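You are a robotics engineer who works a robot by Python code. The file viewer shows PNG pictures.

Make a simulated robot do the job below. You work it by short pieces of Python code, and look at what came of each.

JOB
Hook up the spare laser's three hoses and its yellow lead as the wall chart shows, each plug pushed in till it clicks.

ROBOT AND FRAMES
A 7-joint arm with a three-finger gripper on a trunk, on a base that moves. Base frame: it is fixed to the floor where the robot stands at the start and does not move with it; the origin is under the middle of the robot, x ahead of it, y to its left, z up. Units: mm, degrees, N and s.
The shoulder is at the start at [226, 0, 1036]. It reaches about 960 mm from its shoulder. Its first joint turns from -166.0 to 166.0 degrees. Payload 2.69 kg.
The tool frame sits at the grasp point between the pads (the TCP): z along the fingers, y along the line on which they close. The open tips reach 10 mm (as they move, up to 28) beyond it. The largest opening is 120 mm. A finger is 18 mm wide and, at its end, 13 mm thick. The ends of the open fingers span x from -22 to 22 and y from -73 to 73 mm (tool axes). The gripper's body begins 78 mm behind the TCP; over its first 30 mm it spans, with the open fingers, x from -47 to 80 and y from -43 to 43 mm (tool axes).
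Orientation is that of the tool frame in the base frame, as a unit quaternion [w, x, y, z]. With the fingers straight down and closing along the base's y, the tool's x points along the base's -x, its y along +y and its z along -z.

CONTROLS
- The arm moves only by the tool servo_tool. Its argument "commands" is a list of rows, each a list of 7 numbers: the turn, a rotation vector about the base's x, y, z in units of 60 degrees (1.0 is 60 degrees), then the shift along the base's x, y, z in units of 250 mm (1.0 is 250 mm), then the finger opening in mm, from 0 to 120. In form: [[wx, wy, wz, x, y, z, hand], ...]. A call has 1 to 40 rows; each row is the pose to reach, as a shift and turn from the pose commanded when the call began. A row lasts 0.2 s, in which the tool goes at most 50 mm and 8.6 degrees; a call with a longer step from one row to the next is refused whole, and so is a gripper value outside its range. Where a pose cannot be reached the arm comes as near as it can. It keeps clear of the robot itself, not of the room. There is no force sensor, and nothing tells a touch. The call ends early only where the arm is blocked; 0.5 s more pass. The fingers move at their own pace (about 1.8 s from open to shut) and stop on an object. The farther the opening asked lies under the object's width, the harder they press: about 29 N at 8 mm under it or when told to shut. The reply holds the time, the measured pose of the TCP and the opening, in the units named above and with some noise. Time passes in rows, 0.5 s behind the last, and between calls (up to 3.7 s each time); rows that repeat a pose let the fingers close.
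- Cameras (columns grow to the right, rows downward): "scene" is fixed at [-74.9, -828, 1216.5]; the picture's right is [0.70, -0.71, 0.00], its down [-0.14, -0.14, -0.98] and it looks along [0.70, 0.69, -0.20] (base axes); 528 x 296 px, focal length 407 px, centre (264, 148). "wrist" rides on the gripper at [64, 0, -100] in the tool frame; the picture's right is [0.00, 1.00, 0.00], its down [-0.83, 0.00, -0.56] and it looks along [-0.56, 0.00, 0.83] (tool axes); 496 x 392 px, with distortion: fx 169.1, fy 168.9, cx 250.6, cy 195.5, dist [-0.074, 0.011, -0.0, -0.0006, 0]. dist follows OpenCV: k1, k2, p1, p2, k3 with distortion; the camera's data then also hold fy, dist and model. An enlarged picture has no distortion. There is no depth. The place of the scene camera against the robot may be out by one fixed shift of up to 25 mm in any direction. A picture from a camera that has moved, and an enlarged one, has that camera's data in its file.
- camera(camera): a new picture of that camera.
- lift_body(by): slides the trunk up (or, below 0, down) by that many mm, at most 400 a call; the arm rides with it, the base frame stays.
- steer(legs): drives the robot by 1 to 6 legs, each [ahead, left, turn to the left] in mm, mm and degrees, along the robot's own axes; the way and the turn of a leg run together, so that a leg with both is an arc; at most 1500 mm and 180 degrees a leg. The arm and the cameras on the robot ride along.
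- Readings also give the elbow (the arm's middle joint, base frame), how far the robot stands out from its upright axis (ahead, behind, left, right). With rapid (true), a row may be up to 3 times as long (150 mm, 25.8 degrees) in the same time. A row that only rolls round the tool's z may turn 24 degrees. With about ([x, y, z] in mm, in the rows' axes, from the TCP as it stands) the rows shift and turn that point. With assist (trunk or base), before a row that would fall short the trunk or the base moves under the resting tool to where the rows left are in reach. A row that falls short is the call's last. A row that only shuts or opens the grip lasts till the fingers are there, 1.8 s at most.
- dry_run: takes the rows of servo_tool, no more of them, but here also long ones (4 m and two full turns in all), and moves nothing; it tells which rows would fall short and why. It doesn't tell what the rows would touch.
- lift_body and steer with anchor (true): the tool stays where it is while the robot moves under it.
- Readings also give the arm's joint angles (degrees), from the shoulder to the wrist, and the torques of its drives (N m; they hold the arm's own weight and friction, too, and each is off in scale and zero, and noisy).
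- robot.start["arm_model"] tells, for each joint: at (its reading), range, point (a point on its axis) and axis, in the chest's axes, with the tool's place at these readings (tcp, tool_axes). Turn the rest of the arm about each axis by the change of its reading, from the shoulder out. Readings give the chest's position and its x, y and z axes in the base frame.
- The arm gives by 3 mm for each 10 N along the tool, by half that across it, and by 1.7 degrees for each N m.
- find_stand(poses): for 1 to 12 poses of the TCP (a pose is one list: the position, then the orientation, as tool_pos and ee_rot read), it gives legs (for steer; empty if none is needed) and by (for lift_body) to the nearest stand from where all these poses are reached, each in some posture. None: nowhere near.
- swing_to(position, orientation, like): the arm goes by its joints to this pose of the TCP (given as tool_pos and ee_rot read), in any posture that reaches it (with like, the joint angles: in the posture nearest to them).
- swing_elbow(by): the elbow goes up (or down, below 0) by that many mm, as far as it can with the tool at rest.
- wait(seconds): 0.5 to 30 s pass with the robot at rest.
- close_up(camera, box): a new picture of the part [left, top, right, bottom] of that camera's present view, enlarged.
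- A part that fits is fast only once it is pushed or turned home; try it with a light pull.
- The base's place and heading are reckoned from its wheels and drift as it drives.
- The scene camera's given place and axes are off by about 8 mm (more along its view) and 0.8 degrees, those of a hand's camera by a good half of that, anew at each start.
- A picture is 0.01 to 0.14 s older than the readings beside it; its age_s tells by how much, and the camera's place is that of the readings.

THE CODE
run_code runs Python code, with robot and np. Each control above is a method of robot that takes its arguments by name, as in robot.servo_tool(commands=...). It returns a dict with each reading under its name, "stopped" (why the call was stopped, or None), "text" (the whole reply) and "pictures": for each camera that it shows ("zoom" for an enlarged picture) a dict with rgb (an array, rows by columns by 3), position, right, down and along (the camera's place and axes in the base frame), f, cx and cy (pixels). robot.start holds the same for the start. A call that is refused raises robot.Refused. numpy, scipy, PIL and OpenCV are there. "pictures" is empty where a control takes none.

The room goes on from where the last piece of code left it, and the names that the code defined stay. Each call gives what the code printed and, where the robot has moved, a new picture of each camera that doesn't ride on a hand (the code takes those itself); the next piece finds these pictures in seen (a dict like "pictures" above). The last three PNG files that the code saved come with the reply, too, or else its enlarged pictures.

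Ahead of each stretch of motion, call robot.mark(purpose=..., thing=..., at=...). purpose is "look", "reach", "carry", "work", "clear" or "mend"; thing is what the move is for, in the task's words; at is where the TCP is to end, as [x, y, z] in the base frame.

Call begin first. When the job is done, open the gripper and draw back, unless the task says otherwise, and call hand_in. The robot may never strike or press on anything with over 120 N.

Request:
begin()

```text
The code runs in /workdir/runs/start0.
time_s: 0.0
tool_pos: [466.9, -203.9, 1093.9]
ee_rot: [0.001, 0.0, 1.0, 0.0]
opening: 120.1
joint angles: [-29.1, 114.3, 53.2, 118.2, 49.7, 106.7, 76.6]
joint torques: [0.76, 10.35, -8.36, -4.04, -0.08, 0.1, 0.08]
elbow: [519.2, 131.4, 1204.1]
trunk travel left (down, up): [-613.0, 0.0]
robot x, y, heading: [-0.6, 1.0, -0.0]
stands out: [592.0, 306.0, 306.0, 306.0]
chest position: [126.1, 0.4, 1035.9]
chest axes: [[1.0, 0.0, 0.0], [0.0, 1.0, 0.0], [0.0, 0.0, 1.0]]
at 0 s; pictures: scene
```

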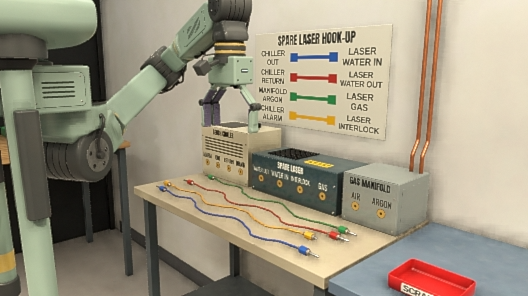

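```python
import numpy as np, cv2
from PIL import Image
print(robot.start.keys())
print(robot.start["arm_model"])
for k,v in robot.start['pictures'].items():
    print(k,{a:b for a,b in v.items() if a!='rgb'})
def save(p,name,scale=1):
    im=Image.fromarray(p['rgb'] if isinstance(p,dict) else p)
    if scale!=1: im=im.resize((int(im.width*scale),int(im.height*scale)),Image.LANCZOS)
    im.save(name)
r=robot.close_up(camera="scene",box=[245,20,405,145]); print(r['text']); z1=r['pictures']['zoom']; save(z1,'a.png'); print(z1['rgb'].shape)
r=robot.close_up(camera="scene",box=[190,115,350,215]); z2=r['pictures']['zoom']; save(z2,'b.png')
r=robot.camera(camera="wrist"); w0=r['pictures']['wrist']; save(w0,'c.png',2)
print({a:b for a,b in w0.items() if a!='rgb'})
```

```text
dict_keys(['stopped', 'text', 'time_s', 'tool_pos', 'ee_rot', 'opening', 'joint angles', 'joint torques', 'elbow', 'trunk travel left (down, up)', 'robot x, y, heading', 'stands out', 'chest position', 'chest axes', 'pictures', 'arm_model'])
{'at': [-29.1, 114.27, 53.2, 118.15, 49.66, 106.71, 76.59], 'range': [[-164.0, 164.0], [-66.0, 124.0], [-147.0, 147.0], [2.0, 147.0], [-164.0, 164.0], [-115.0, 115.0], [-172.0, 172.0]], 'point': [[100.0, 0.0, 100.0], [100.0, 0.0, 0.0], [186.0, 47.9, 44.4], [392.9, 130.7, 167.3], [395.0, 23.5, 222.2], [340.6, -204.5, 292.6], [340.6, -204.5, 222.6]], 'axis': [[0.0, 0.0, -1.0], [0.4864, -0.8737, 0.0], [0.7965, 0.4434, 0.4111], [0.579, -0.3632, -0.73], [-0.2221, -0.9317, 0.2874], [0.9727, -0.2319, 0.0], [0.0, 0.0, -1.0]], 'slides': [False, False, False, False, False, False, False], 'tcp': [340.6, -204.5, 57.2], 'tool_axes': [[-1.0, -0.0001, 0.0], [-0.0001, 1.0, 0.0], [0.0, 0.0, -1.0]]}
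scene {'position': array([ -74.9, -828. , 1216.5]), 'right': array([ 0.7014, -0.7128,  0.    ]), 'down': array([-0.1447, -0.1424, -0.9792]), 'along': array([ 0.698 ,  0.6868, -0.203 ]), 'f': 406.6, 'cx': 264.0, 'cy': 148.0, 'age_s': 0.046}
wrist {'position': array([ 403.2, -205.8, 1193. ]), 'right': array([-0.0044,  1.    ,  0.001 ]), 'down': array([0.8312, 0.0031, 0.556 ]), 'along': array([ 0.5559,  0.0033, -0.8312]), 'f': 169.1, 'cx': 250.6, 'cy': 195.5, 'fy': 168.9, 'dist': array([-0.074 ,  0.011 , -0.    , -0.0006,  0.    ]), 'model': 'radial', 'age_s': 0.037}
2.37 times; it has an f, cx and cy of its own
(296, 528, 3)
{'position': array([ 403.2, -205.8, 1193. ]), 'right': array([-0.0044,  1.    ,  0.001 ]), 'down': array([0.8312, 0.0031, 0.556 ]), 'along': array([ 0.5559,  0.0033, -0.8312]), 'f': 169.1, 'cx': 250.6, 'cy': 195.5, 'fy': 168.9, 'dist': array([-0.074 ,  0.011 , -0.    , -0.0006,  0.    ]), 'model': 'radial', 'age_s': 0.037}
at 0 s; pictures: a.png, b.png, c.png
```

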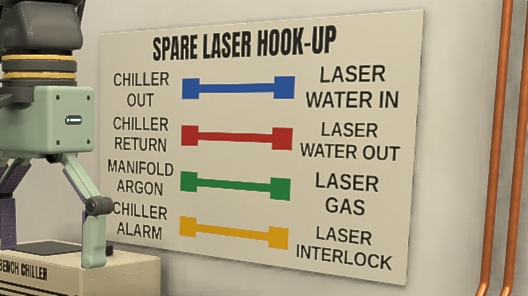

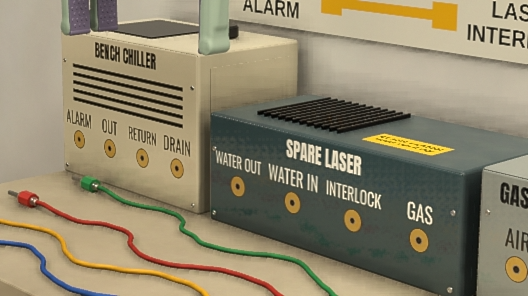

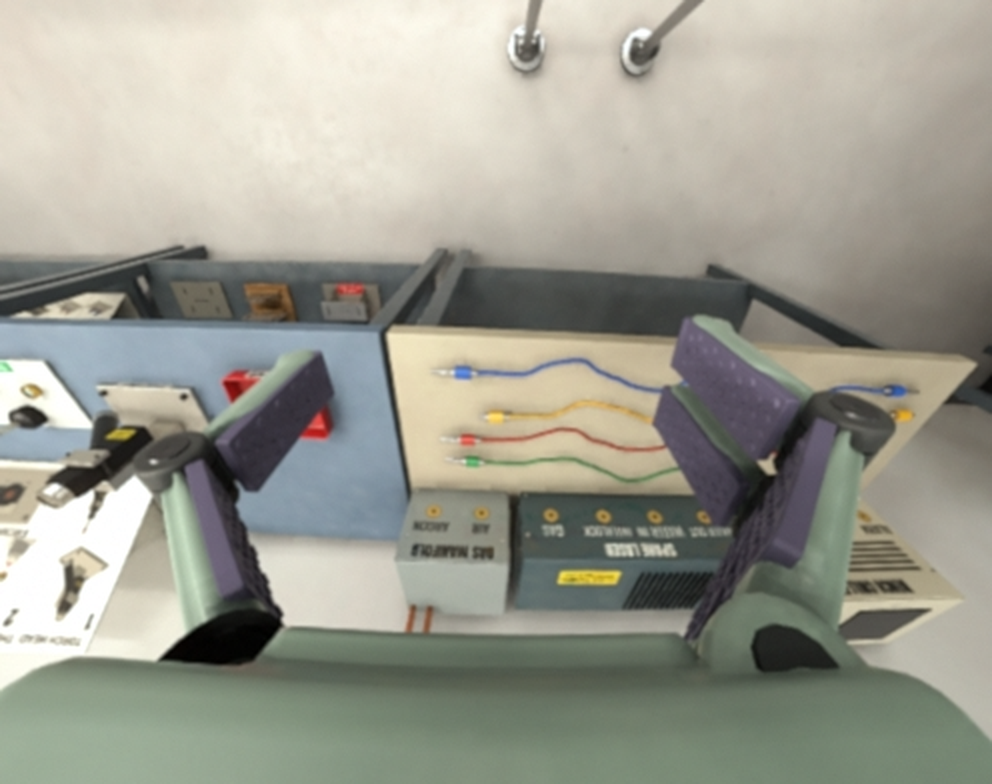

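```python
def zoom(cam,box,name=None,scale=2):
    r=robot.close_up(camera=cam,box=box); z=r['pictures']['zoom']
    if name: save(z,name,scale)
    return z
zs1=zoom('scene',[150,165,238,214],'a.png')
zs2=zoom('scene',[280,215,368,264],'b.png')
zs3=zoom('scene',[320,165,430,235],'c.png')
for z in (zs1,zs2,zs3): print({a:b for a,b in z.items() if a!='rgb'})
```

```text
{'position': array([ -74.9, -828. , 1216.5]), 'right': array([ 0.7014, -0.7128,  0.    ]), 'down': array([-0.1447, -0.1424, -0.9792]), 'along': array([ 0.698 ,  0.6868, -0.203 ]), 'f': 2439.8, 'cx': 684.0, 'cy': -101.0, 'age_s': 0.046}
{'position': array([ -74.9, -828. , 1216.5]), 'right': array([ 0.7014, -0.7128,  0.    ]), 'down': array([-0.1447, -0.1424, -0.9792]), 'along': array([ 0.698 ,  0.6868, -0.203 ]), 'f': 2439.8, 'cx': -96.0, 'cy': -401.0, 'age_s': 0.046}
{'position': array([ -74.9, -828. , 1216.5]), 'right': array([ 0.7014, -0.7128,  0.    ]), 'down': array([-0.1447, -0.1424, -0.9792]), 'along': array([ 0.698 ,  0.6868, -0.203 ]), 'f': 1719.4, 'cx': -205.4, 'cy': -71.9, 'age_s': 0.046}
at 0 s; pictures: a.png, b.png, c.png
```

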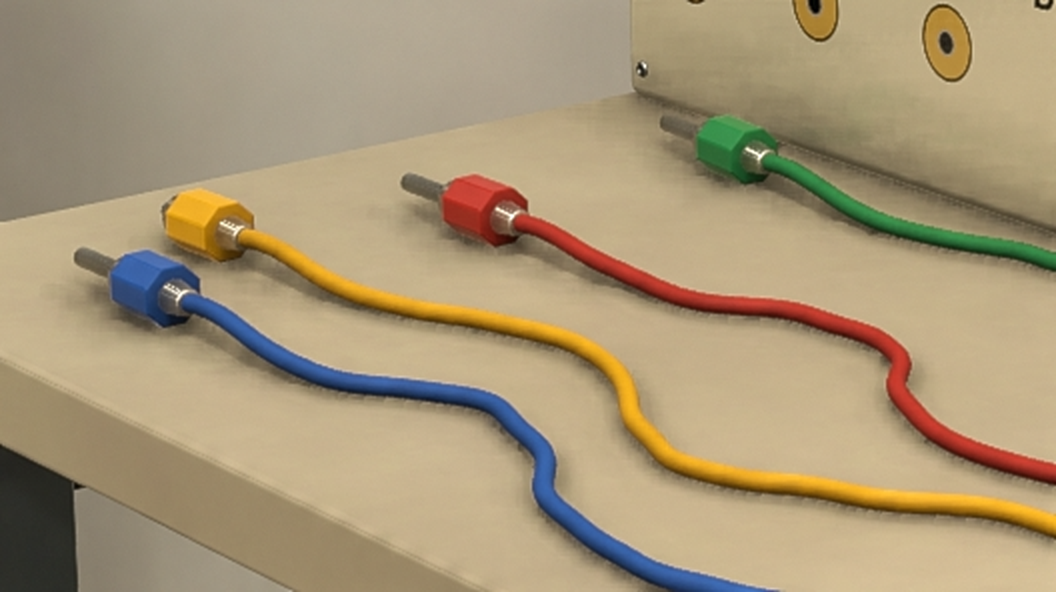

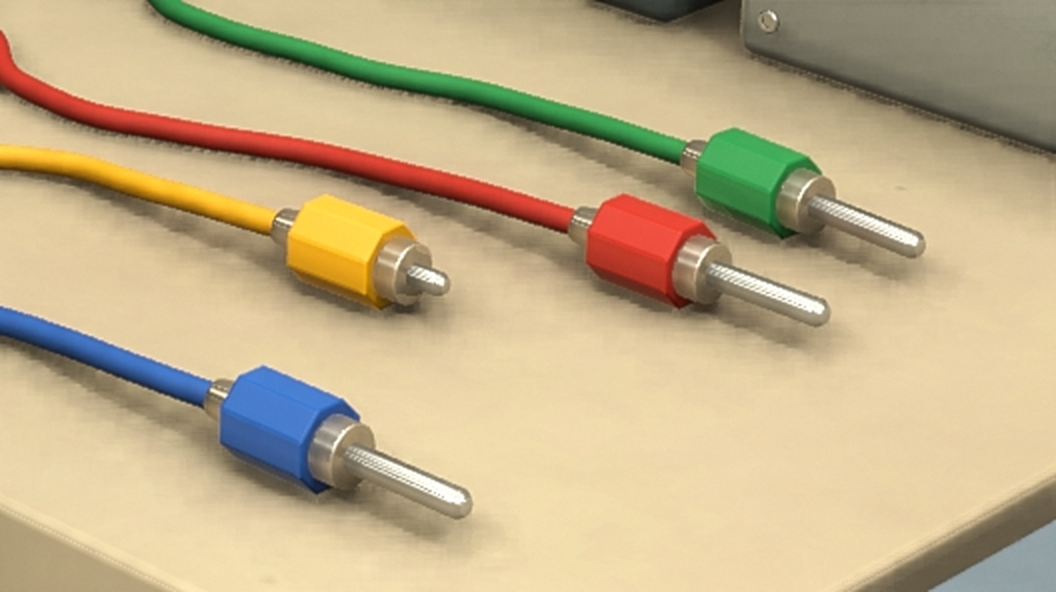

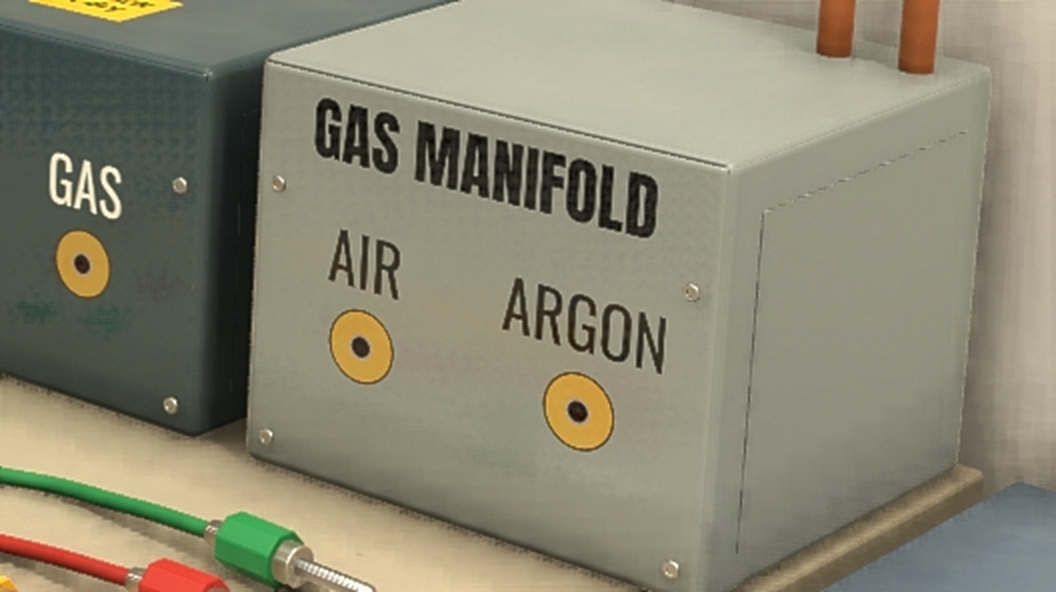

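```python
zw1=zoom('wrist',[195,160,295,245],'a.png')
zw2=zoom('wrist',[195,235,365,305],'b.png')
zw3=zoom('wrist',[380,160,490,290],'c.png')
for z in (zw1,zw2,zw3): print(z['rgb'].shape,{a:b for a,b in z.items() if a!='rgb'})
```

```text
(388, 496, 3) {'position': array([ 403.2, -205.8, 1193. ]), 'right': array([-0.0044,  1.    ,  0.001 ]), 'down': array([0.8312, 0.0031, 0.556 ]), 'along': array([ 0.5559,  0.0033, -0.8312]), 'f': 760.8, 'cx': 273.5, 'cy': 161.5, 'age_s': 0.037}
(388, 496, 3) {'position': array([ 403.2, -205.8, 1193. ]), 'right': array([-0.0044,  1.    ,  0.001 ]), 'down': array([0.8312, 0.0031, 0.556 ]), 'along': array([ 0.5559,  0.0033, -0.8312]), 'f': 465.7, 'cx': 159.0, 'cy': -22.3, 'age_s': 0.037}
(388, 496, 3) {'position': array([ 403.2, -205.8, 1193. ]), 'right': array([-0.0044,  1.    ,  0.001 ]), 'down': array([0.8312, 0.0031, 0.556 ]), 'along': array([ 0.5559,  0.0033, -0.8312]), 'f': 441.6, 'cx': -264.3, 'cy': 105.4, 'age_s': 0.037}
at 0 s; pictures: a.png, b.png, c.png
```

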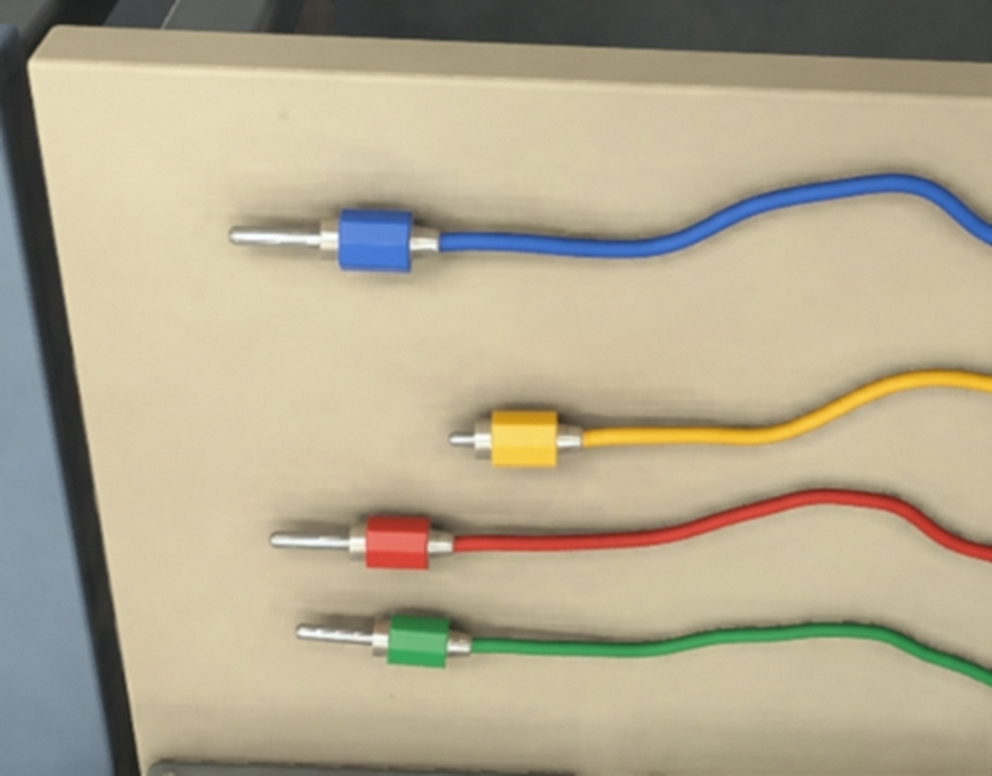

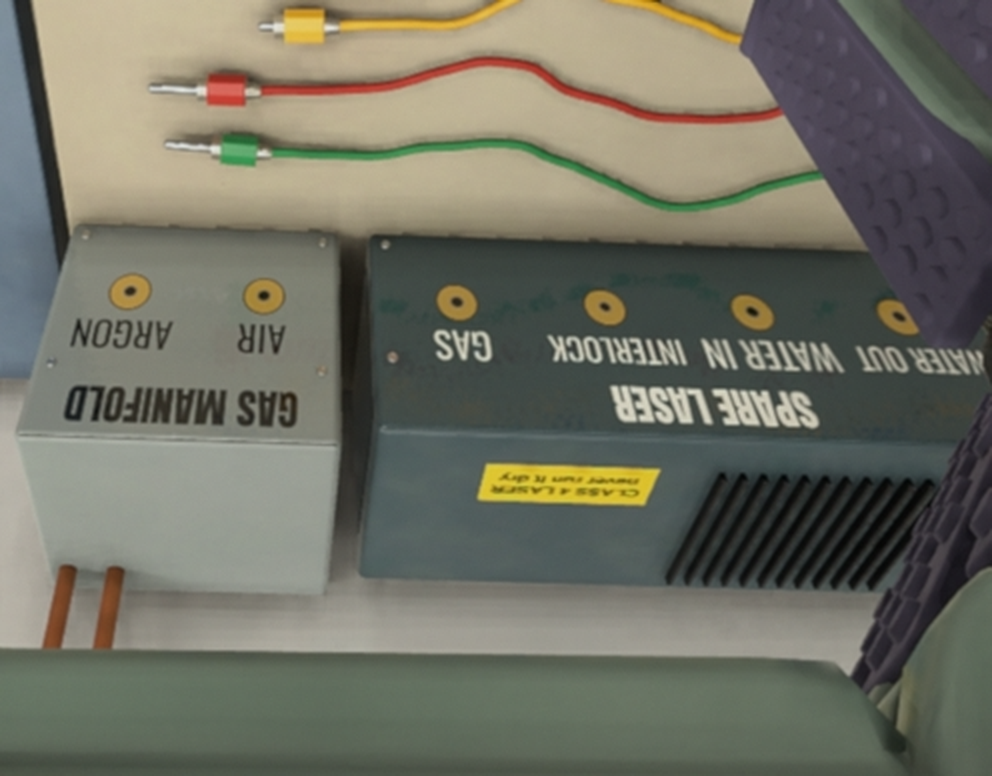

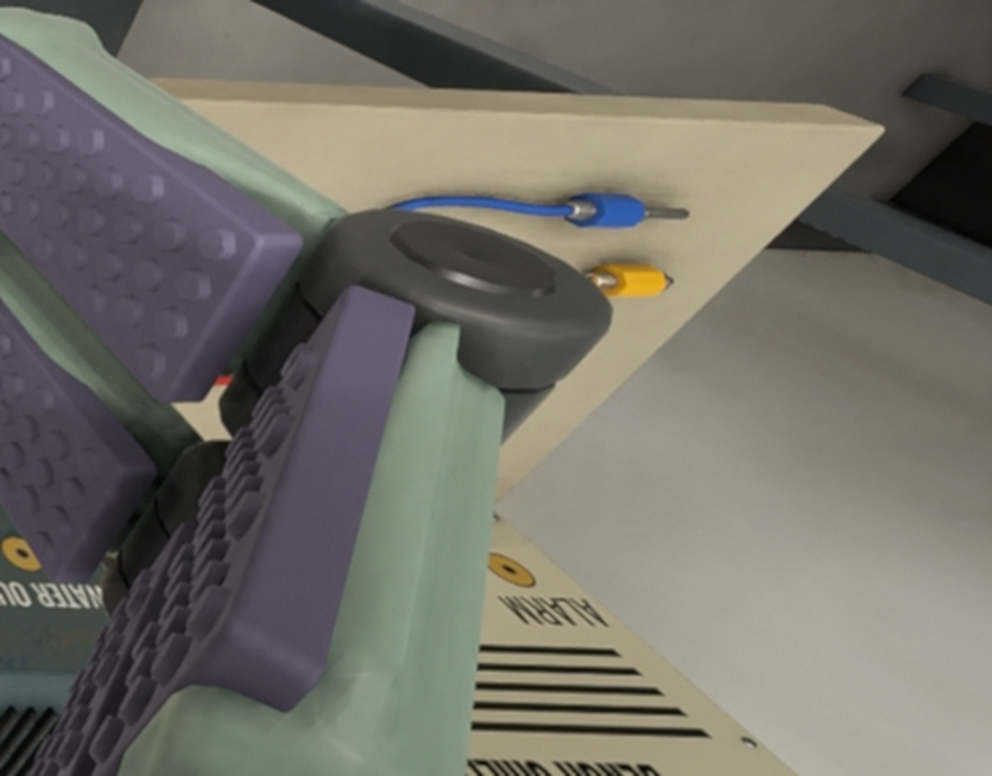

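```python
def ray(p,u,v,s=1):
    u=(u+0.5)/s-0.5; v=(v+0.5)/s-0.5
    if 'dist' in p:
        K=np.array([[p['f'],0,p['cx']],[0,p.get('fy',p['f']),p['cy']],[0,0,1]])
        x,y=cv2.undistortPointsIter(np.array([[[u,v]]],float),K,np.array(p['dist'],float),None,None,(3,100,1e-9))[0,0]
    else:
        x=(u-p['cx'])/p['f']; y=(v-p['cy'])/p['f']
    d=np.array(p['along'])+x*np.array(p['right'])+y*np.array(p['down'])
    return np.array(p['position'],float),d/np.linalg.norm(d)
def tri(rays):
    A=np.zeros((3,3));b=np.zeros(3)
    for o,d in rays:
        M=np.eye(3)-np.outer(d,d);A+=M;b+=M@o
    X=np.linalg.solve(A,b)
    return X,[float(np.linalg.norm((np.eye(3)-np.outer(d,d))@(X-o))) for o,d in rays]
def onplane(r,ax,val):
    o,d=r; return o+d*(val-o[ax])/d[ax]
def proj(p,X,s=1):
    q=np.array(X,float)-p['position']; x=q@p['right']/(q@p['along']); y=q@p['down']/(q@p['along'])
    if 'dist' in p:
        k1,k2,p1,p2,k3=p['dist']; r2=x*x+y*y; g=1+k1*r2+k2*r2*r2+k3*r2**3
        x,y=x*g+2*p1*x*y+p2*(r2+2*x*x), y*g+p1*(r2+2*y*y)+2*p2*x*y
    u=p['cx']+p['f']*x; v=p['cy']+p.get('fy',p['f'])*y
    return np.array([(u+0.5)*s-0.5,(v+0.5)*s-0.5])
np.set_printoptions(precision=1,suppress=True,linewidth=150)
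pairs={
'GAS':((zs3,82,264,2),(zw2,457,302,2)),'AIR':((zs3,361,347,2),(zw2,264,296,2)),'ARGON':((zs3,578,411,2),(zw2,130,291,2)),
'INTERLOCK':((z2,352.5,221,1),(zw2,604,307,2)),'WIN':((z2,292,202,1),(zw2,752,311,2)),'WOUT':((z2,238,186,1),(zw2,899,316,2)),
'ALARM':((z2,80,139,1),(zw3,512,570,2)),
'bR':((zs2,290,428,2),(zw1,375,241,2)),'yR':((zs2,350,250,2),(zw1,524,438,2)),'rR':((zs2,652,250,2),(zw1,398,542,2)),'gR':((zs2,757,182,2),(zw1,418,641,2)),
'bRt':((zs2,466,505,2),(zw1,231,236,2)),'yRt':((zs2,445,284,2),(zw1,451,439,2)),'rRt':((zs2,825,313,2),(zw1,272,540,2)),'gRt':((zs2,919,246,2),(zw1,298,631,2)),
'bL':((zs1,154,288,2),(zw3,610,210,2)),'yL':((zs1,208,225,2),(zw3,632,280,2)),'bLt':((zs1,78,257,2),(zw3,688,213,2)),
}
for k,(a,b) in pairs.items():
    X,e=tri([ray(*a),ray(*b)]); print(k,X,np.array(e))
```

```text
GAS [ 915.4 -112.4  817. ] [5.2 5.2]
AIR [ 907.  -235.7  818.7] [5.3 5.3]
ARGON [ 901.2 -319.8  819.7] [5.1 5.1]
INTERLOCK [924.5 -15.7 814.3] [5.1 5.1]
WIN [932.2  83.1 812.8] [4.1 4.1]
WOUT [946.1 187.1 807.8] [3.1 3.1]
ALARM [997.5 580.4 790.1] [2.9 2.9]
bR [ 648.  -257.3  774.8] [3.4 3.4]
yR [ 727.3 -210.2  774. ] [3.8 3.8]
rR [ 775.6 -256.4  773.6] [4. 4.]
gR [ 825.2 -251.1  773.5] [4.7 4.7]
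bRt [ 646.2 -302.8  774.8] [3.5 3.5]
yRt [ 728.  -235.7  773.8] [3.7 3.7]
rRt [ 774.  -302.1  774.1] [4.2 4.2]
gRt [ 820.1 -296.6  773.6] [4.5 4.5]
bL [688.  454.2 764.9] [4.6 4.6]
yL [741.9 509.7 762. ] [4.9 4.9]
bLt [690.  501.5 764.5] [4.6 4.6]
at 0 s; pictures: none, as the robot has not moved
```

```python
zf=zoom('scene',[180,45,290,140],'a.png')
zf1=zoom('wrist',[60,160,180,270],'b.png')
zf2=zoom('wrist',[315,145,455,280],'c.png')
for z in (zf,zf1,zf2): print(z['rgb'].shape,{a:b for a,b in z.items() if a!='rgb'})
```

```text
(296, 528, 3) {'position': array([ -74.9, -828. , 1216.5]), 'right': array([ 0.7, -0.7,  0. ]), 'down': array([-0.1, -0.1, -1. ]), 'along': array([ 0.7,  0.7, -0.2]), 'f': 1267.0, 'cx': 354.4, 'cy': 320.9, 'age_s': 0.046}
(388, 496, 3) {'position': array([ 403.2, -205.8, 1193. ]), 'right': array([-0.,  1.,  0.]), 'down': array([0.8, 0. , 0.6]), 'along': array([ 0.6,  0. , -0.8]), 'f': 539.9, 'cx': 698.2, 'cy': 124.5, 'age_s': 0.037}
(388, 496, 3) {'position': array([ 403.2, -205.8, 1193. ]), 'right': array([-0.,  1.,  0.]), 'down': array([0.8, 0. , 0.6]), 'along': array([ 0.6,  0. , -0.8]), 'f': 433.1, 'cx': -130.1, 'cy': 144.2, 'age_s': 0.037}
at 0 s; pictures: a.png, b.png, c.png
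```

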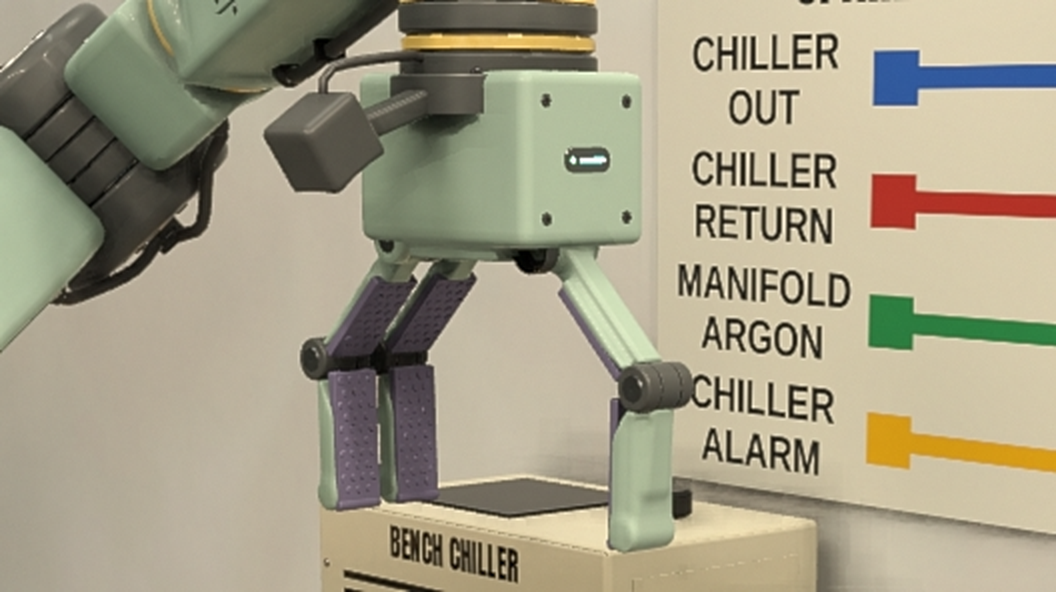

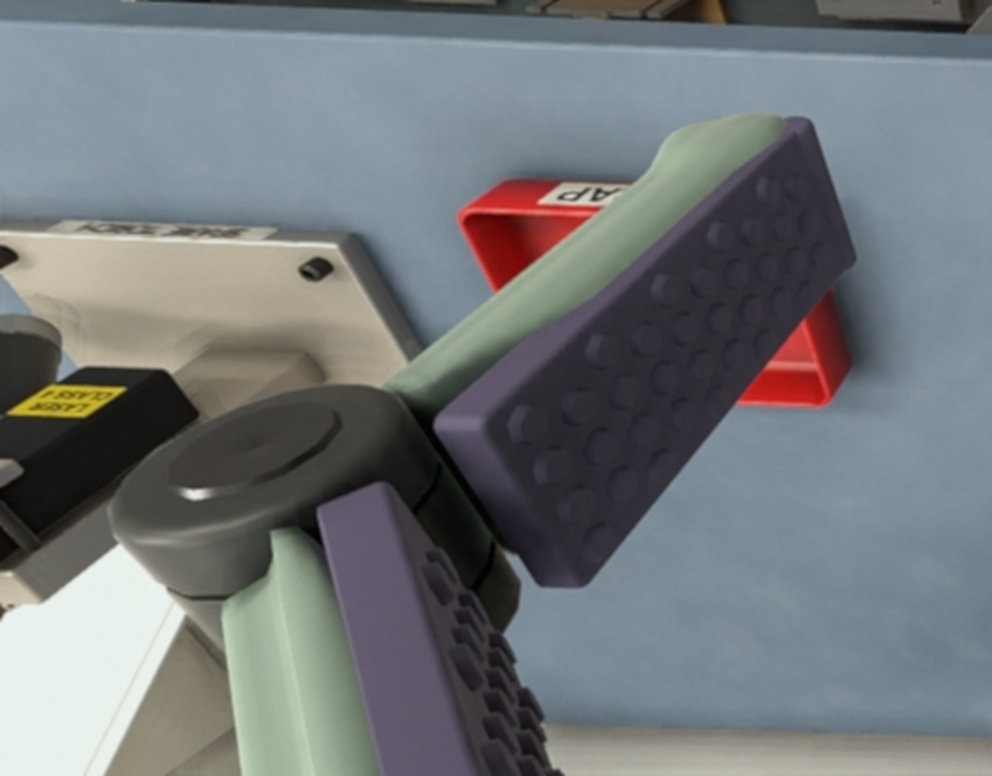

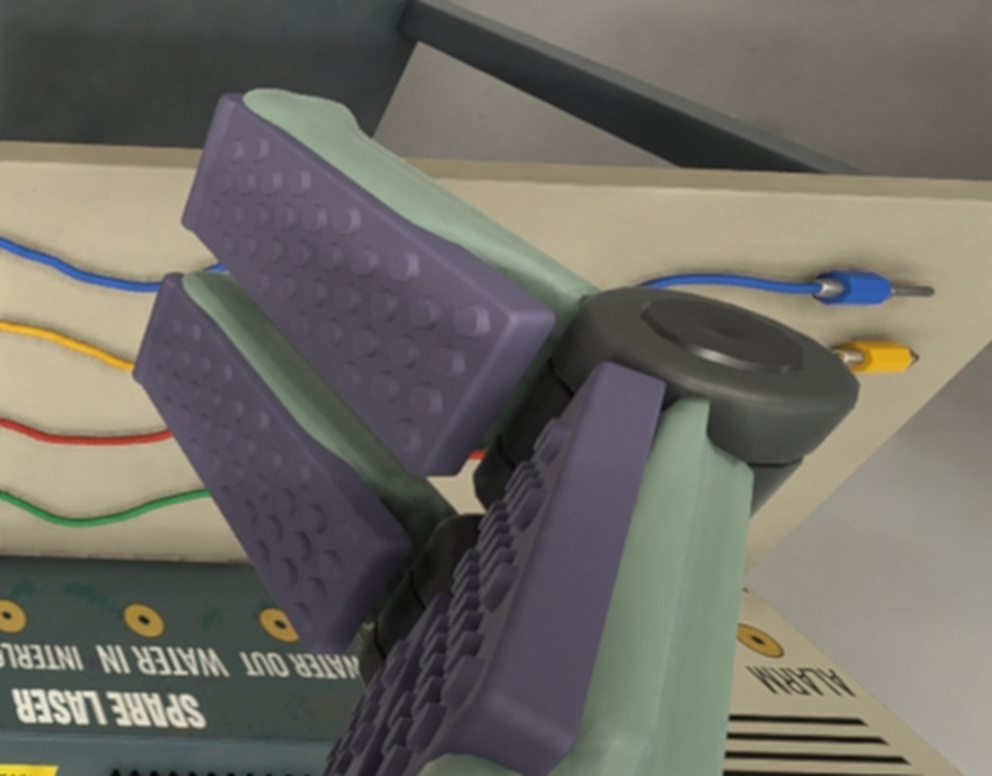

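```python
from scipy.spatial.transform import Rotation as Rot
def Rq(q): return Rot.from_quat([q[1],q[2],q[3],q[0]]).as_matrix()
def qR(R):
    q=Rot.from_matrix(R).as_quat(); return [q[3],q[0],q[1],q[2]]
T0=np.array(robot.start['tool_pos']);R0=Rq(robot.start['ee_rot'])
print('cam in tool',R0.T@(w0['position']-T0), R0.T@w0['along']*1000,R0.T@w0['right']*1000)
def tool_on(z,u,v,y):
    o,d=ray(z,u,v,2); o=R0.T@(o-T0); d=R0.T@d
    return onplane((o,d),1,y)
for n,z,pts,y in [('thumb',zf1,[(812,122),(857,260),(484,428),(588,582)],-60),('fA',zf2,[(222,98),(183,220),(512,318),(418,472)],60),('fB',zf2,[(164,277),(134,376),(385,555),(310,645)],60)]:
    print(n,[tool_on(z,u,v,y) for u,v in pts])
# scene
for n,u,v,ax,val in [('fA tip',339,507,1,-204+60),('fA tip2',380,505,1,-144),('fB',398,500,1,-144),('fB2',438,497,1,-144),('body fl',522,247,1,-247),('body fr',640,243,1,-247),('body top',640,72,1,-247)]:
    print(n,onplane(ray(zf,u,v,2),ax,val)-T0)
# table edge by wrist camera
for zt in (765,770):
  print(zt)
  for n,z,u,v in [('front right corner',zw1,30,62),('front edge',zw1,990,95),('front left corner',zw3,884,128),('manif bl',zw2,76,226),('manif br',zw2,338,233),('laser bl',zw2,371,236),('laser b',zw2,860,251),('chill',zw3,497,512)]:
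    print(n,onplane(ray(z,u,v,2),2,zt))
```

```text
cam in tool [ 63.5  -1.9 -99.2] [-554.2    3.3  832.3] [   4.4 1000.    -1. ]
thumb [array([ 14.1, -60. ,  -2.3]), array([ -2.5, -60. ,  -2.4]), array([ 15.5, -60. , -48. ]), array([  0. , -60. , -47.6])]
fA [array([22.7, 60. ,  6.5]), array([ 5. , 60. ,  6.2]), array([ 23.5,  60. , -43. ]), array([  6.3,  60. , -43. ])]
fB [array([-4.5, 60. ,  6.3]), array([-22.4,  60. ,   5.6]), array([ -3.2,  60. , -44.5]), array([-20. ,  60. , -42.8])]
fA tip [-25.1  59.9  -6.5]
fA tip2 [-7.7 59.9 -7.7]
fB [ 0.2 59.9 -6.8]
fB2 [18.  59.9 -7.6]
body fl [-31.7 -43.1  84.3]
body fr [ 17.6 -43.1  83.8]
body top [ 18.  -43.1 136.3]
765
front right corner [ 594.6 -361.5  765. ]
front edge [604.4 -68.4 765. ]
front left corner [631.5 571.5 765. ]
manif bl [ 912.9 -369.4  765. ]
manif br [ 919.5 -189.6  765. ]
laser bl [ 922.5 -166.7  765. ]
laser b [937.3 177.2 765. ]
chill [960.2 572.4 765. ]
770
front right corner [ 592.3 -359.7  770. ]
front edge [602. -70. 770.]
front left corner [628.8 562.4 770. ]
manif bl [ 906.9 -367.5  770. ]
manif br [ 913.5 -189.8  770. ]
laser bl [ 916.5 -167.2  770. ]
laser b [931.1 172.7 770. ]
chill [953.6 563.3 770. ]
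at 0 s; pictures: none, as the robot has not moved
```

```python
AM=robot.start['arm_model']
AT=np.array(AM['at']);RNG=np.array(AM['range']);PT=np.array(AM['point']);AX=np.array(AM['axis']);AX/=np.linalg.norm(AX,axis=1)[:,None]
def fk(q,chest=np.zeros(3),Rc=np.eye(3)):
    R=Rc.copy();t=np.array(chest,float);pts=[];axs=[]
    for i in range(7):
        pts.append(R@PT[i]+t);axs.append(R@AX[i])
        Ri=Rot.from_rotvec(AX[i]*np.radians(q[i]-AT[i])).as_matrix()
        t=t+R@(PT[i]-Ri@PT[i]);R=R@Ri
    return R@np.array(AM['tcp'])+t,R@np.array(AM['tool_axes']).T,np.array(pts),np.array(axs)
def Rh(psi,th):
    psi,th=np.radians([psi,th]);f=np.array([np.cos(psi),np.sin(psi),0]);up=np.array([0,0,1.])
    z=np.sin(th)*f-np.cos(th)*up;x=-np.cos(th)*f-np.sin(th)*up
    return np.column_stack([x,np.cross(z,x),z])
def ik(P,R,q0,chest,Rc=np.eye(3),it=200,center=0.3):
    q=np.array(q0,float);mid=RNG.mean(1);half=(RNG[:,1]-RNG[:,0])/2
    for k in range(it):
        p,Rr,pts,axs=fk(q,chest,Rc)
        e=np.r_[(P-p)/300,Rot.from_matrix(R@Rr.T).as_rotvec()]
        J=np.vstack([np.cross(axs,p-pts).T/300,axs.T])
        Jp=J.T@np.linalg.inv(J@J.T+1e-4*np.eye(6))
        u=(q-mid)/half;g=-u**7*(center if k<it-30 else 0)
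        dq=Jp@e+(np.eye(7)-Jp@J)@g
        n=np.abs(dq).max()
        if n>0.2:dq*=0.2/n
        q=np.clip(q+np.degrees(dq),RNG[:,0],RNG[:,1])
    p,Rr,pts,axs=fk(q,chest,Rc)
    err=np.linalg.norm(P-p)+300*np.linalg.norm(Rot.from_matrix(R@Rr.T).as_rotvec())
    return q,err,min((q-RNG[:,0]).min(),(RNG[:,1]-q).min()),pts
POS={'gR':([825,-240,800],-92),'ARG':([875,-320,842],-2.5),'gL':([860,380,800],88),'GAS':([885,-112,842],-2.5),'rR':([775,-245,800],-92),'WOUT':([900,180,842],-2.5),
'rL':([800,420,800],88),'RET':([915,410,842],-2.5),'yR':([727,-200,800],-92),'INT':([890,-15,842],-2.5),'yL':([735,490,800],88),'ALM':([925,550,842],-2.5),'bR':([648,-245,800],-92),'bL':([680,435,800],88)}
qs=np.array(robot.start['joint angles'])
seeds={'L':qs,'Lflip':np.r_[qs[:4],qs[4]-180,-qs[5],qs[6]-180],'R':np.array([40,110,-100,90,-70,80,-100]),'Rflip':np.array([40,110,-100,90,110,-80,30])}
for bx,by in [(200,100)]:
  for sn,sd in seeds.items():
    print(bx,by,sn)
    for k,(P,psi) in POS.items():
        q,err,m,pts=ik(np.array(P,float),Rh(psi,15),sd,np.array([126+bx,by,1036]),it=120)
        print('  ',k,q.round(),round(err,1),round(m),pts[3].round())
```

```text
200 100 L
   gR [-18.  89.  91. 106.  90.  75. 172.] 64.1 0 [ 779.  179. 1029.]
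   ARG [ 4. 98. 94. 87. 96. 86. 91.] 0.0 26 [ 780.   42. 1086.]
   gL [-80.  99.  98. 107.  98.  87.  64.] 0.0 25 [ 524.  445. 1085.]
   GAS [-30.  98.  90. 114.  97.  84.  97.] 0.0 26 [ 753.  245. 1088.]
   rR [-18.  92.  92. 114.  91.  72. 172.] 20.3 0 [ 779.  177. 1044.]
   WOUT [-71.  95.  88. 120.  95.  79. 133.] 0.0 27 [ 574.  428. 1072.]
   rL [-91.  98.  97. 114.  99.  86.  69.] 0.0 26 [ 455.  457. 1085.]
   RET [-85.  92.  87.  97.  90.  78. 170.] 0.0 2 [ 495.  455. 1051.]
   yR [-25.  93.  93. 127.  92.  71. 170.] 0.0 2 [ 767.  220. 1051.]
   INT [-45.  97.  89. 120.  97.  83. 106.] 0.0 27 [ 704.  327. 1084.]
   yL [-104.   97.   96.  114.  101.   84.   80.] 0.0 27 [ 376.  456. 1078.]
   ALM [-81.  89.  83.  70.  90.  81. 172.] 113.3 0 [ 519.  449. 1034.]
   bR [-14.  94.  93. 131.  96.  71. 153.] 0.0 16 [ 783.  150. 1061.]
   bL [-111.   99.   96.  129.  101.   84.   73.] 0.0 18 [ 328.  445. 1086.]
200 100 Lflip
   gR [-18.  87.  89. 106. -88. -77.   4.] 0.0 37 [ 778.  179. 1015.]
   ARG [  4.  97.  92.  87. -82. -87. -88.] 0.0 27 [ 781.   43. 1078.]
   gL [ -80.   97.   97.  107.  -81.  -88. -116.] 0.0 27 [ 523.  446. 1077.]
   GAS [-30.  97.  90. 114. -82. -85. -83.] 0.0 27 [ 754.  245. 1081.]
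   rR [-18.  87.  89. 114. -87. -77.  -4.] 0.0 33 [ 779.  177. 1018.]
   WOUT [-71.  93.  87. 120. -84. -81. -47.] 0.0 27 [ 575.  429. 1059.]
   rL [ -91.   97.   96.  114.  -80.  -87. -111.] 0.0 27 [ 454.  458. 1076.]
   RET [-84.  90.  85.  97. -88. -80. -10.] 0.0 34 [ 496.  455. 1040.]
   yR [-25.  88.  90. 127. -85. -76. -10.] 0.0 20 [ 767.  221. 1022.]
   INT [-45.  96.  88. 120. -82. -84. -74.] 0.0 27 [ 705.  327. 1076.]
   yL [-104.   96.   95.  114.  -78.  -85. -100.] 0.0 28 [ 375.  457. 1070.]
   ALM [-81.  89.  83.  70. -90. -82.  14.] 0.0 33 [ 519.  449. 1033.]
   bR [-14.  89.  91. 131. -82. -77. -26.] 0.0 16 [ 784.  152. 1027.]
   bL [-112.   97.   95.  129.  -78.  -86. -107.] 0.0 18 [ 327.  445. 1079.]
200 100 R
   gR [ 87.  98. -98. 106. -98.  86. -68.] 0.0 26 [ 478. -255. 1083.]
   ARG [  90.   90.  -85.   87.  -90.   80. -172.] 47.1 0 [ 458. -260. 1040.]
   gL [  27.   88.  -90.  107.  -90.   76. -172.] 82.6 0 [ 763.  -30. 1023.]
   GAS [  85.   95.  -88.  114.  -93.   77. -147.] 0.0 25 [ 493. -254. 1066.]
   rR [ 95.  98. -97. 114. -99.  86. -69.] 0.0 26 [ 428. -258. 1085.]
   WOUT [  49.   98.  -89.  120.  -97.   83. -105.] 0.0 26 [ 688. -145. 1084.]
   rL [  22.   91.  -92.  114.  -91.   72. -172.] 21.6 0 [ 773.   -1. 1044.]
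   RET [ 12.  99. -93.  97. -97.  85. -92.] 0.0 25 [ 782.   59. 1088.]
   yR [101. 100. -96. 127. -99.  86. -61.] 0.0 20 [ 393. -256. 1092.]
   INT [  76.   95.  -88.  120.  -95.   79. -132.] 0.0 27 [ 547. -239. 1072.]
   yL [  10.   93.  -93.  114.  -93.   72. -163.] 0.0 9 [ 786.   72. 1051.]
   ALM [-11.  97. -95.  70. -96.  86. -96.] 0.0 27 [ 770.  204. 1078.]
   bR [ 117.   99.  -96.  131. -101.   84.  -72.] 0.0 16 [ 297. -234. 1087.]
   bL [  17.   94.  -93.  129.  -95.   71. -155.] 0.0 17 [ 780.   29. 1060.]
200 100 Rflip
   gR [ 87.  97. -96. 106.  81. -87. 111.] 0.0 27 [ 477. -256. 1074.]
   ARG [ 90.  90. -85.  87.  90. -80.  -1.] 0.0 34 [ 459. -260. 1037.]
   gL [ 27.  87. -89. 107.  89. -77.  -8.] 0.0 37 [ 763.  -30. 1016.]
   GAS [ 85.  92. -86. 114.  85. -80.  32.] 0.0 32 [ 494. -255. 1050.]
   rR [ 95.  97. -96. 114.  80. -87. 111.] 0.0 27 [ 427. -259. 1077.]
   WOUT [ 49.  96. -88. 120.  82. -84.  74.] 0.0 27 [ 688. -146. 1076.]
   rL [ 22.  87. -89. 114.  87. -77.   4.] 0.0 33 [ 773.   -2. 1018.]
   RET [ 12.  97. -92.  97.  82. -87.  87.] 0.0 27 [ 783.   58. 1080.]
   yR [101.  98. -96. 127.  80. -88. 118.] 0.0 20 [ 392. -257. 1084.]
   INT [ 76.  93. -87. 120.  84. -81.  48.] 0.0 27 [ 548. -240. 1059.]
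   yL [ 10.  88. -90. 114.  84. -77.  17.] 0.0 33 [ 786.   71. 1021.]
   ALM [-11.  95. -93.  70.  81. -88.  84.] 0.0 27 [ 771.  203. 1069.]
   bR [117.  97. -95. 131.  78. -86. 107.] 0.0 16 [ 296. -235. 1080.]
   bL [ 17.  89. -91. 129.  82. -77.  25.] 0.0 18 [ 780.   27. 1027.]
at 0 s; pictures: none, as the robot has not moved
```

```python
zoom('wrist',[200,0,380,130],'a.png')
r=robot.camera(camera='scene'); s0=r['pictures']['scene']; save(s0,'b.png',2)
zoom('scene',[195,140,283,190],'c.png')
```

```text
at 0 s; pictures: a.png, b.png, c.png
```

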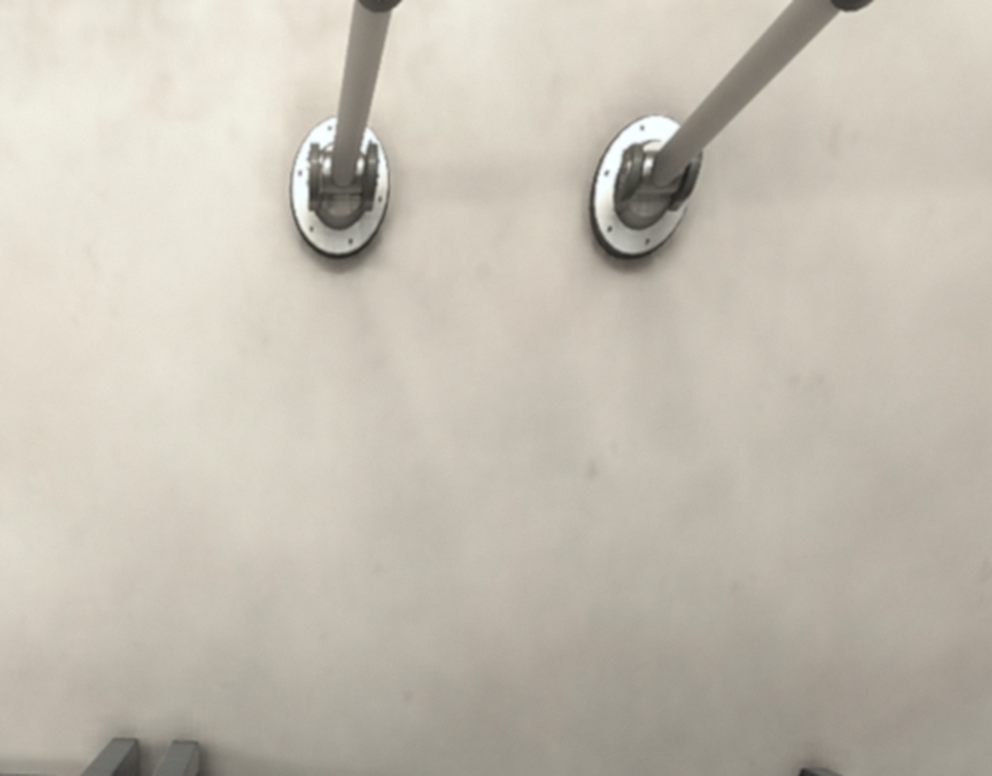

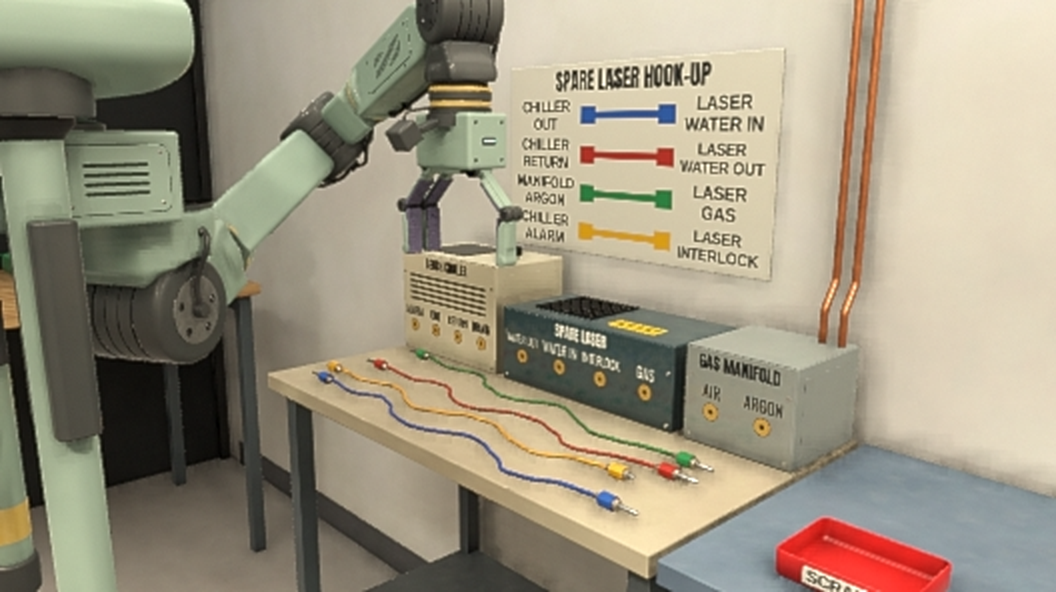

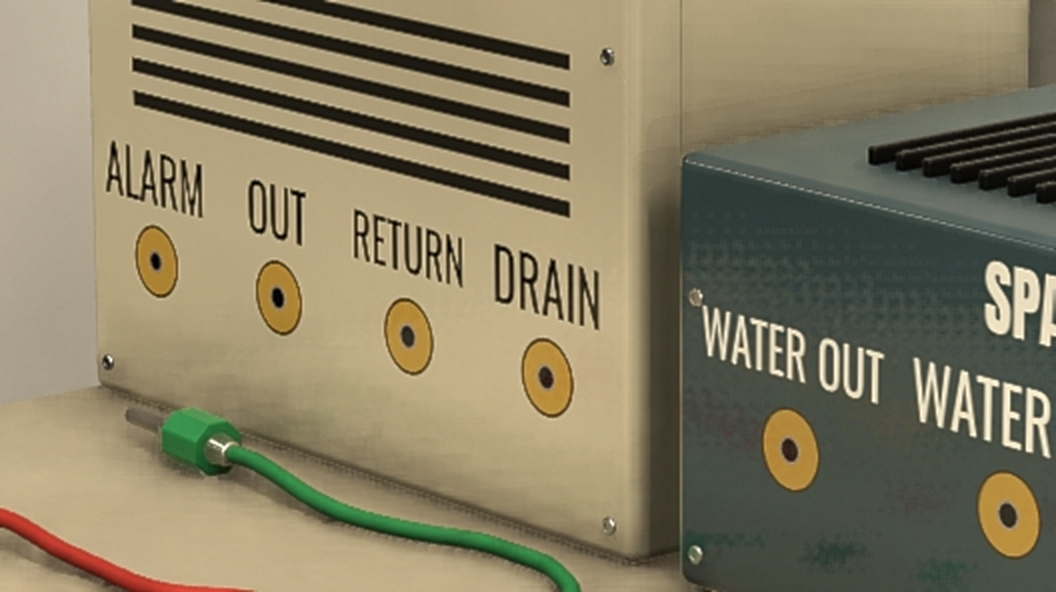

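```python
def show(r):
    print({k:r[k] for k in ('stopped','time_s','tool_pos','ee_rot','opening','joint angles','elbow','robot x, y, heading','chest position') if k in r})
robot.mark(purpose="reach",thing="green hose's right plug",at=[825,-244,800])
r=robot.steer(legs=[[190,100,0]]); print(r['text']); last=r
chest=np.array(r['chest position']);Rc=np.array(r['chest axes']).T
Ph=np.array([812,-190,990.]);Rr=Rh(-92,12)
q1,err,m,pts=ik(Ph,Rr,seeds['Lflip'],chest,Rc); print(q1,err,m)
qa=np.array(r['joint angles'])
for t in np.linspace(0,1,11):
    p,R,pts,_=fk(qa+(q1-qa)*t,chest,Rc); print(round(t,1),p,pts[3],pts[5])
```

```text
time_s: 2.0
tool_pos: [658.3, -103.3, 1093.9]
ee_rot: [0.001, 0.0, 1.0, 0.0]
opening: 120.1
joint angles: [-29.1, 114.3, 53.2, 118.2, 49.7, 106.7, 76.6]
joint torques: [0.78, 10.18, -8.53, -4.05, -0.12, 0.13, 0.1]
elbow: [711.9, 232.5, 1203.6]
trunk travel left (down, up): [-613.0, 0.0]
robot x, y, heading: [191.2, 103.6, 0.2]
stands out: [592.0, 306.0, 306.0, 306.0]
chest position: [317.5, 101.1, 1036.0]
chest axes: [[1.0, -0.0004, -0.0003], [0.0004, 1.0, -0.0001], [0.0003, 0.0001, 1.0]]
[ -22.2  102.3   72.   103.8 -108.   -92.1    6.2] 3.103691834065012e-13 21.707011698836
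0.0 [ 658.  -103.5 1093. ] [ 710.4  231.6 1203.3] [ 657.7 -103.6 1328.4]
0.1 [ 587.3 -168.8 1112.5] [ 715.6  229.3 1195.7] [ 674.8 -107.1 1322.1]
0.2 [ 541.3 -226.8 1175.8] [ 720.7  226.8 1188. ] [ 691.8 -110.7 1314.7]
0.3 [ 544.1 -276.1 1259.3] [ 725.5  224.2 1180.2] [ 708.5 -114.3 1306.3]
0.4 [ 600.7 -315.4 1329.3] [ 730.2  221.5 1172.3] [ 724.9 -118.  1296.9]
0.5 [ 694.8 -341.9 1356. ] [ 734.6  218.6 1164.4] [ 740.9 -121.8 1286.5]
0.6 [ 795.6 -352.2 1325.5] [ 738.9  215.5 1156.3] [ 756.5 -125.6 1275.1]
0.7 [ 869.8 -342.7 1245.1] [ 742.9  212.3 1148.1] [ 771.7 -129.5 1262.8]
0.8 [ 895.5 -311.2 1140.7] [ 746.7  209.  1139.9] [ 786.3 -133.3 1249.5]
0.9 [ 870.3 -258.8 1046.2] [ 750.3  205.6 1131.6] [ 800.3 -137.2 1235.3]
1.0 [ 812. -190.  990.] [ 753.7  202.1 1123.2] [ 813.7 -141.1 1220.3]
at 2 s; pictures: scene
```

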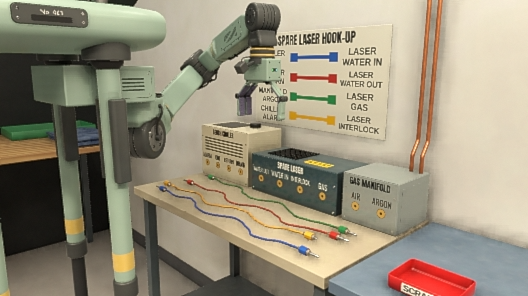

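```python
def wfull():
    return robot.camera(camera='wrist')['pictures']['wrist']
def zat(cam,full,X,w=None):
    u,v=proj(full,X)
    H,W=full['rgb'].shape[:2]
    if w is None: w=W/6
    h=w*H/W
    l=float(np.clip(u-w/2,0,W-w)); t=float(np.clip(v-h/2,0,H-h))
    return robot.close_up(camera=cam,box=[int(round(l)),int(round(t)),int(round(l+w)),int(round(t+h))])['pictures']['zoom']
w1=wfull(); save(w1,'a.png',2)
zw4=zoom('wrist',[100,190,240,300],'b.png')
zw5=zoom('wrist',[230,190,370,300],'c.png')
print(w1['position'],w1['along']*1000)
```

```text
[ 594.2 -104.1 1193.1] [ 554.7    3.7 -832. ]
at 2 s; pictures: a.png, b.png, c.png
```

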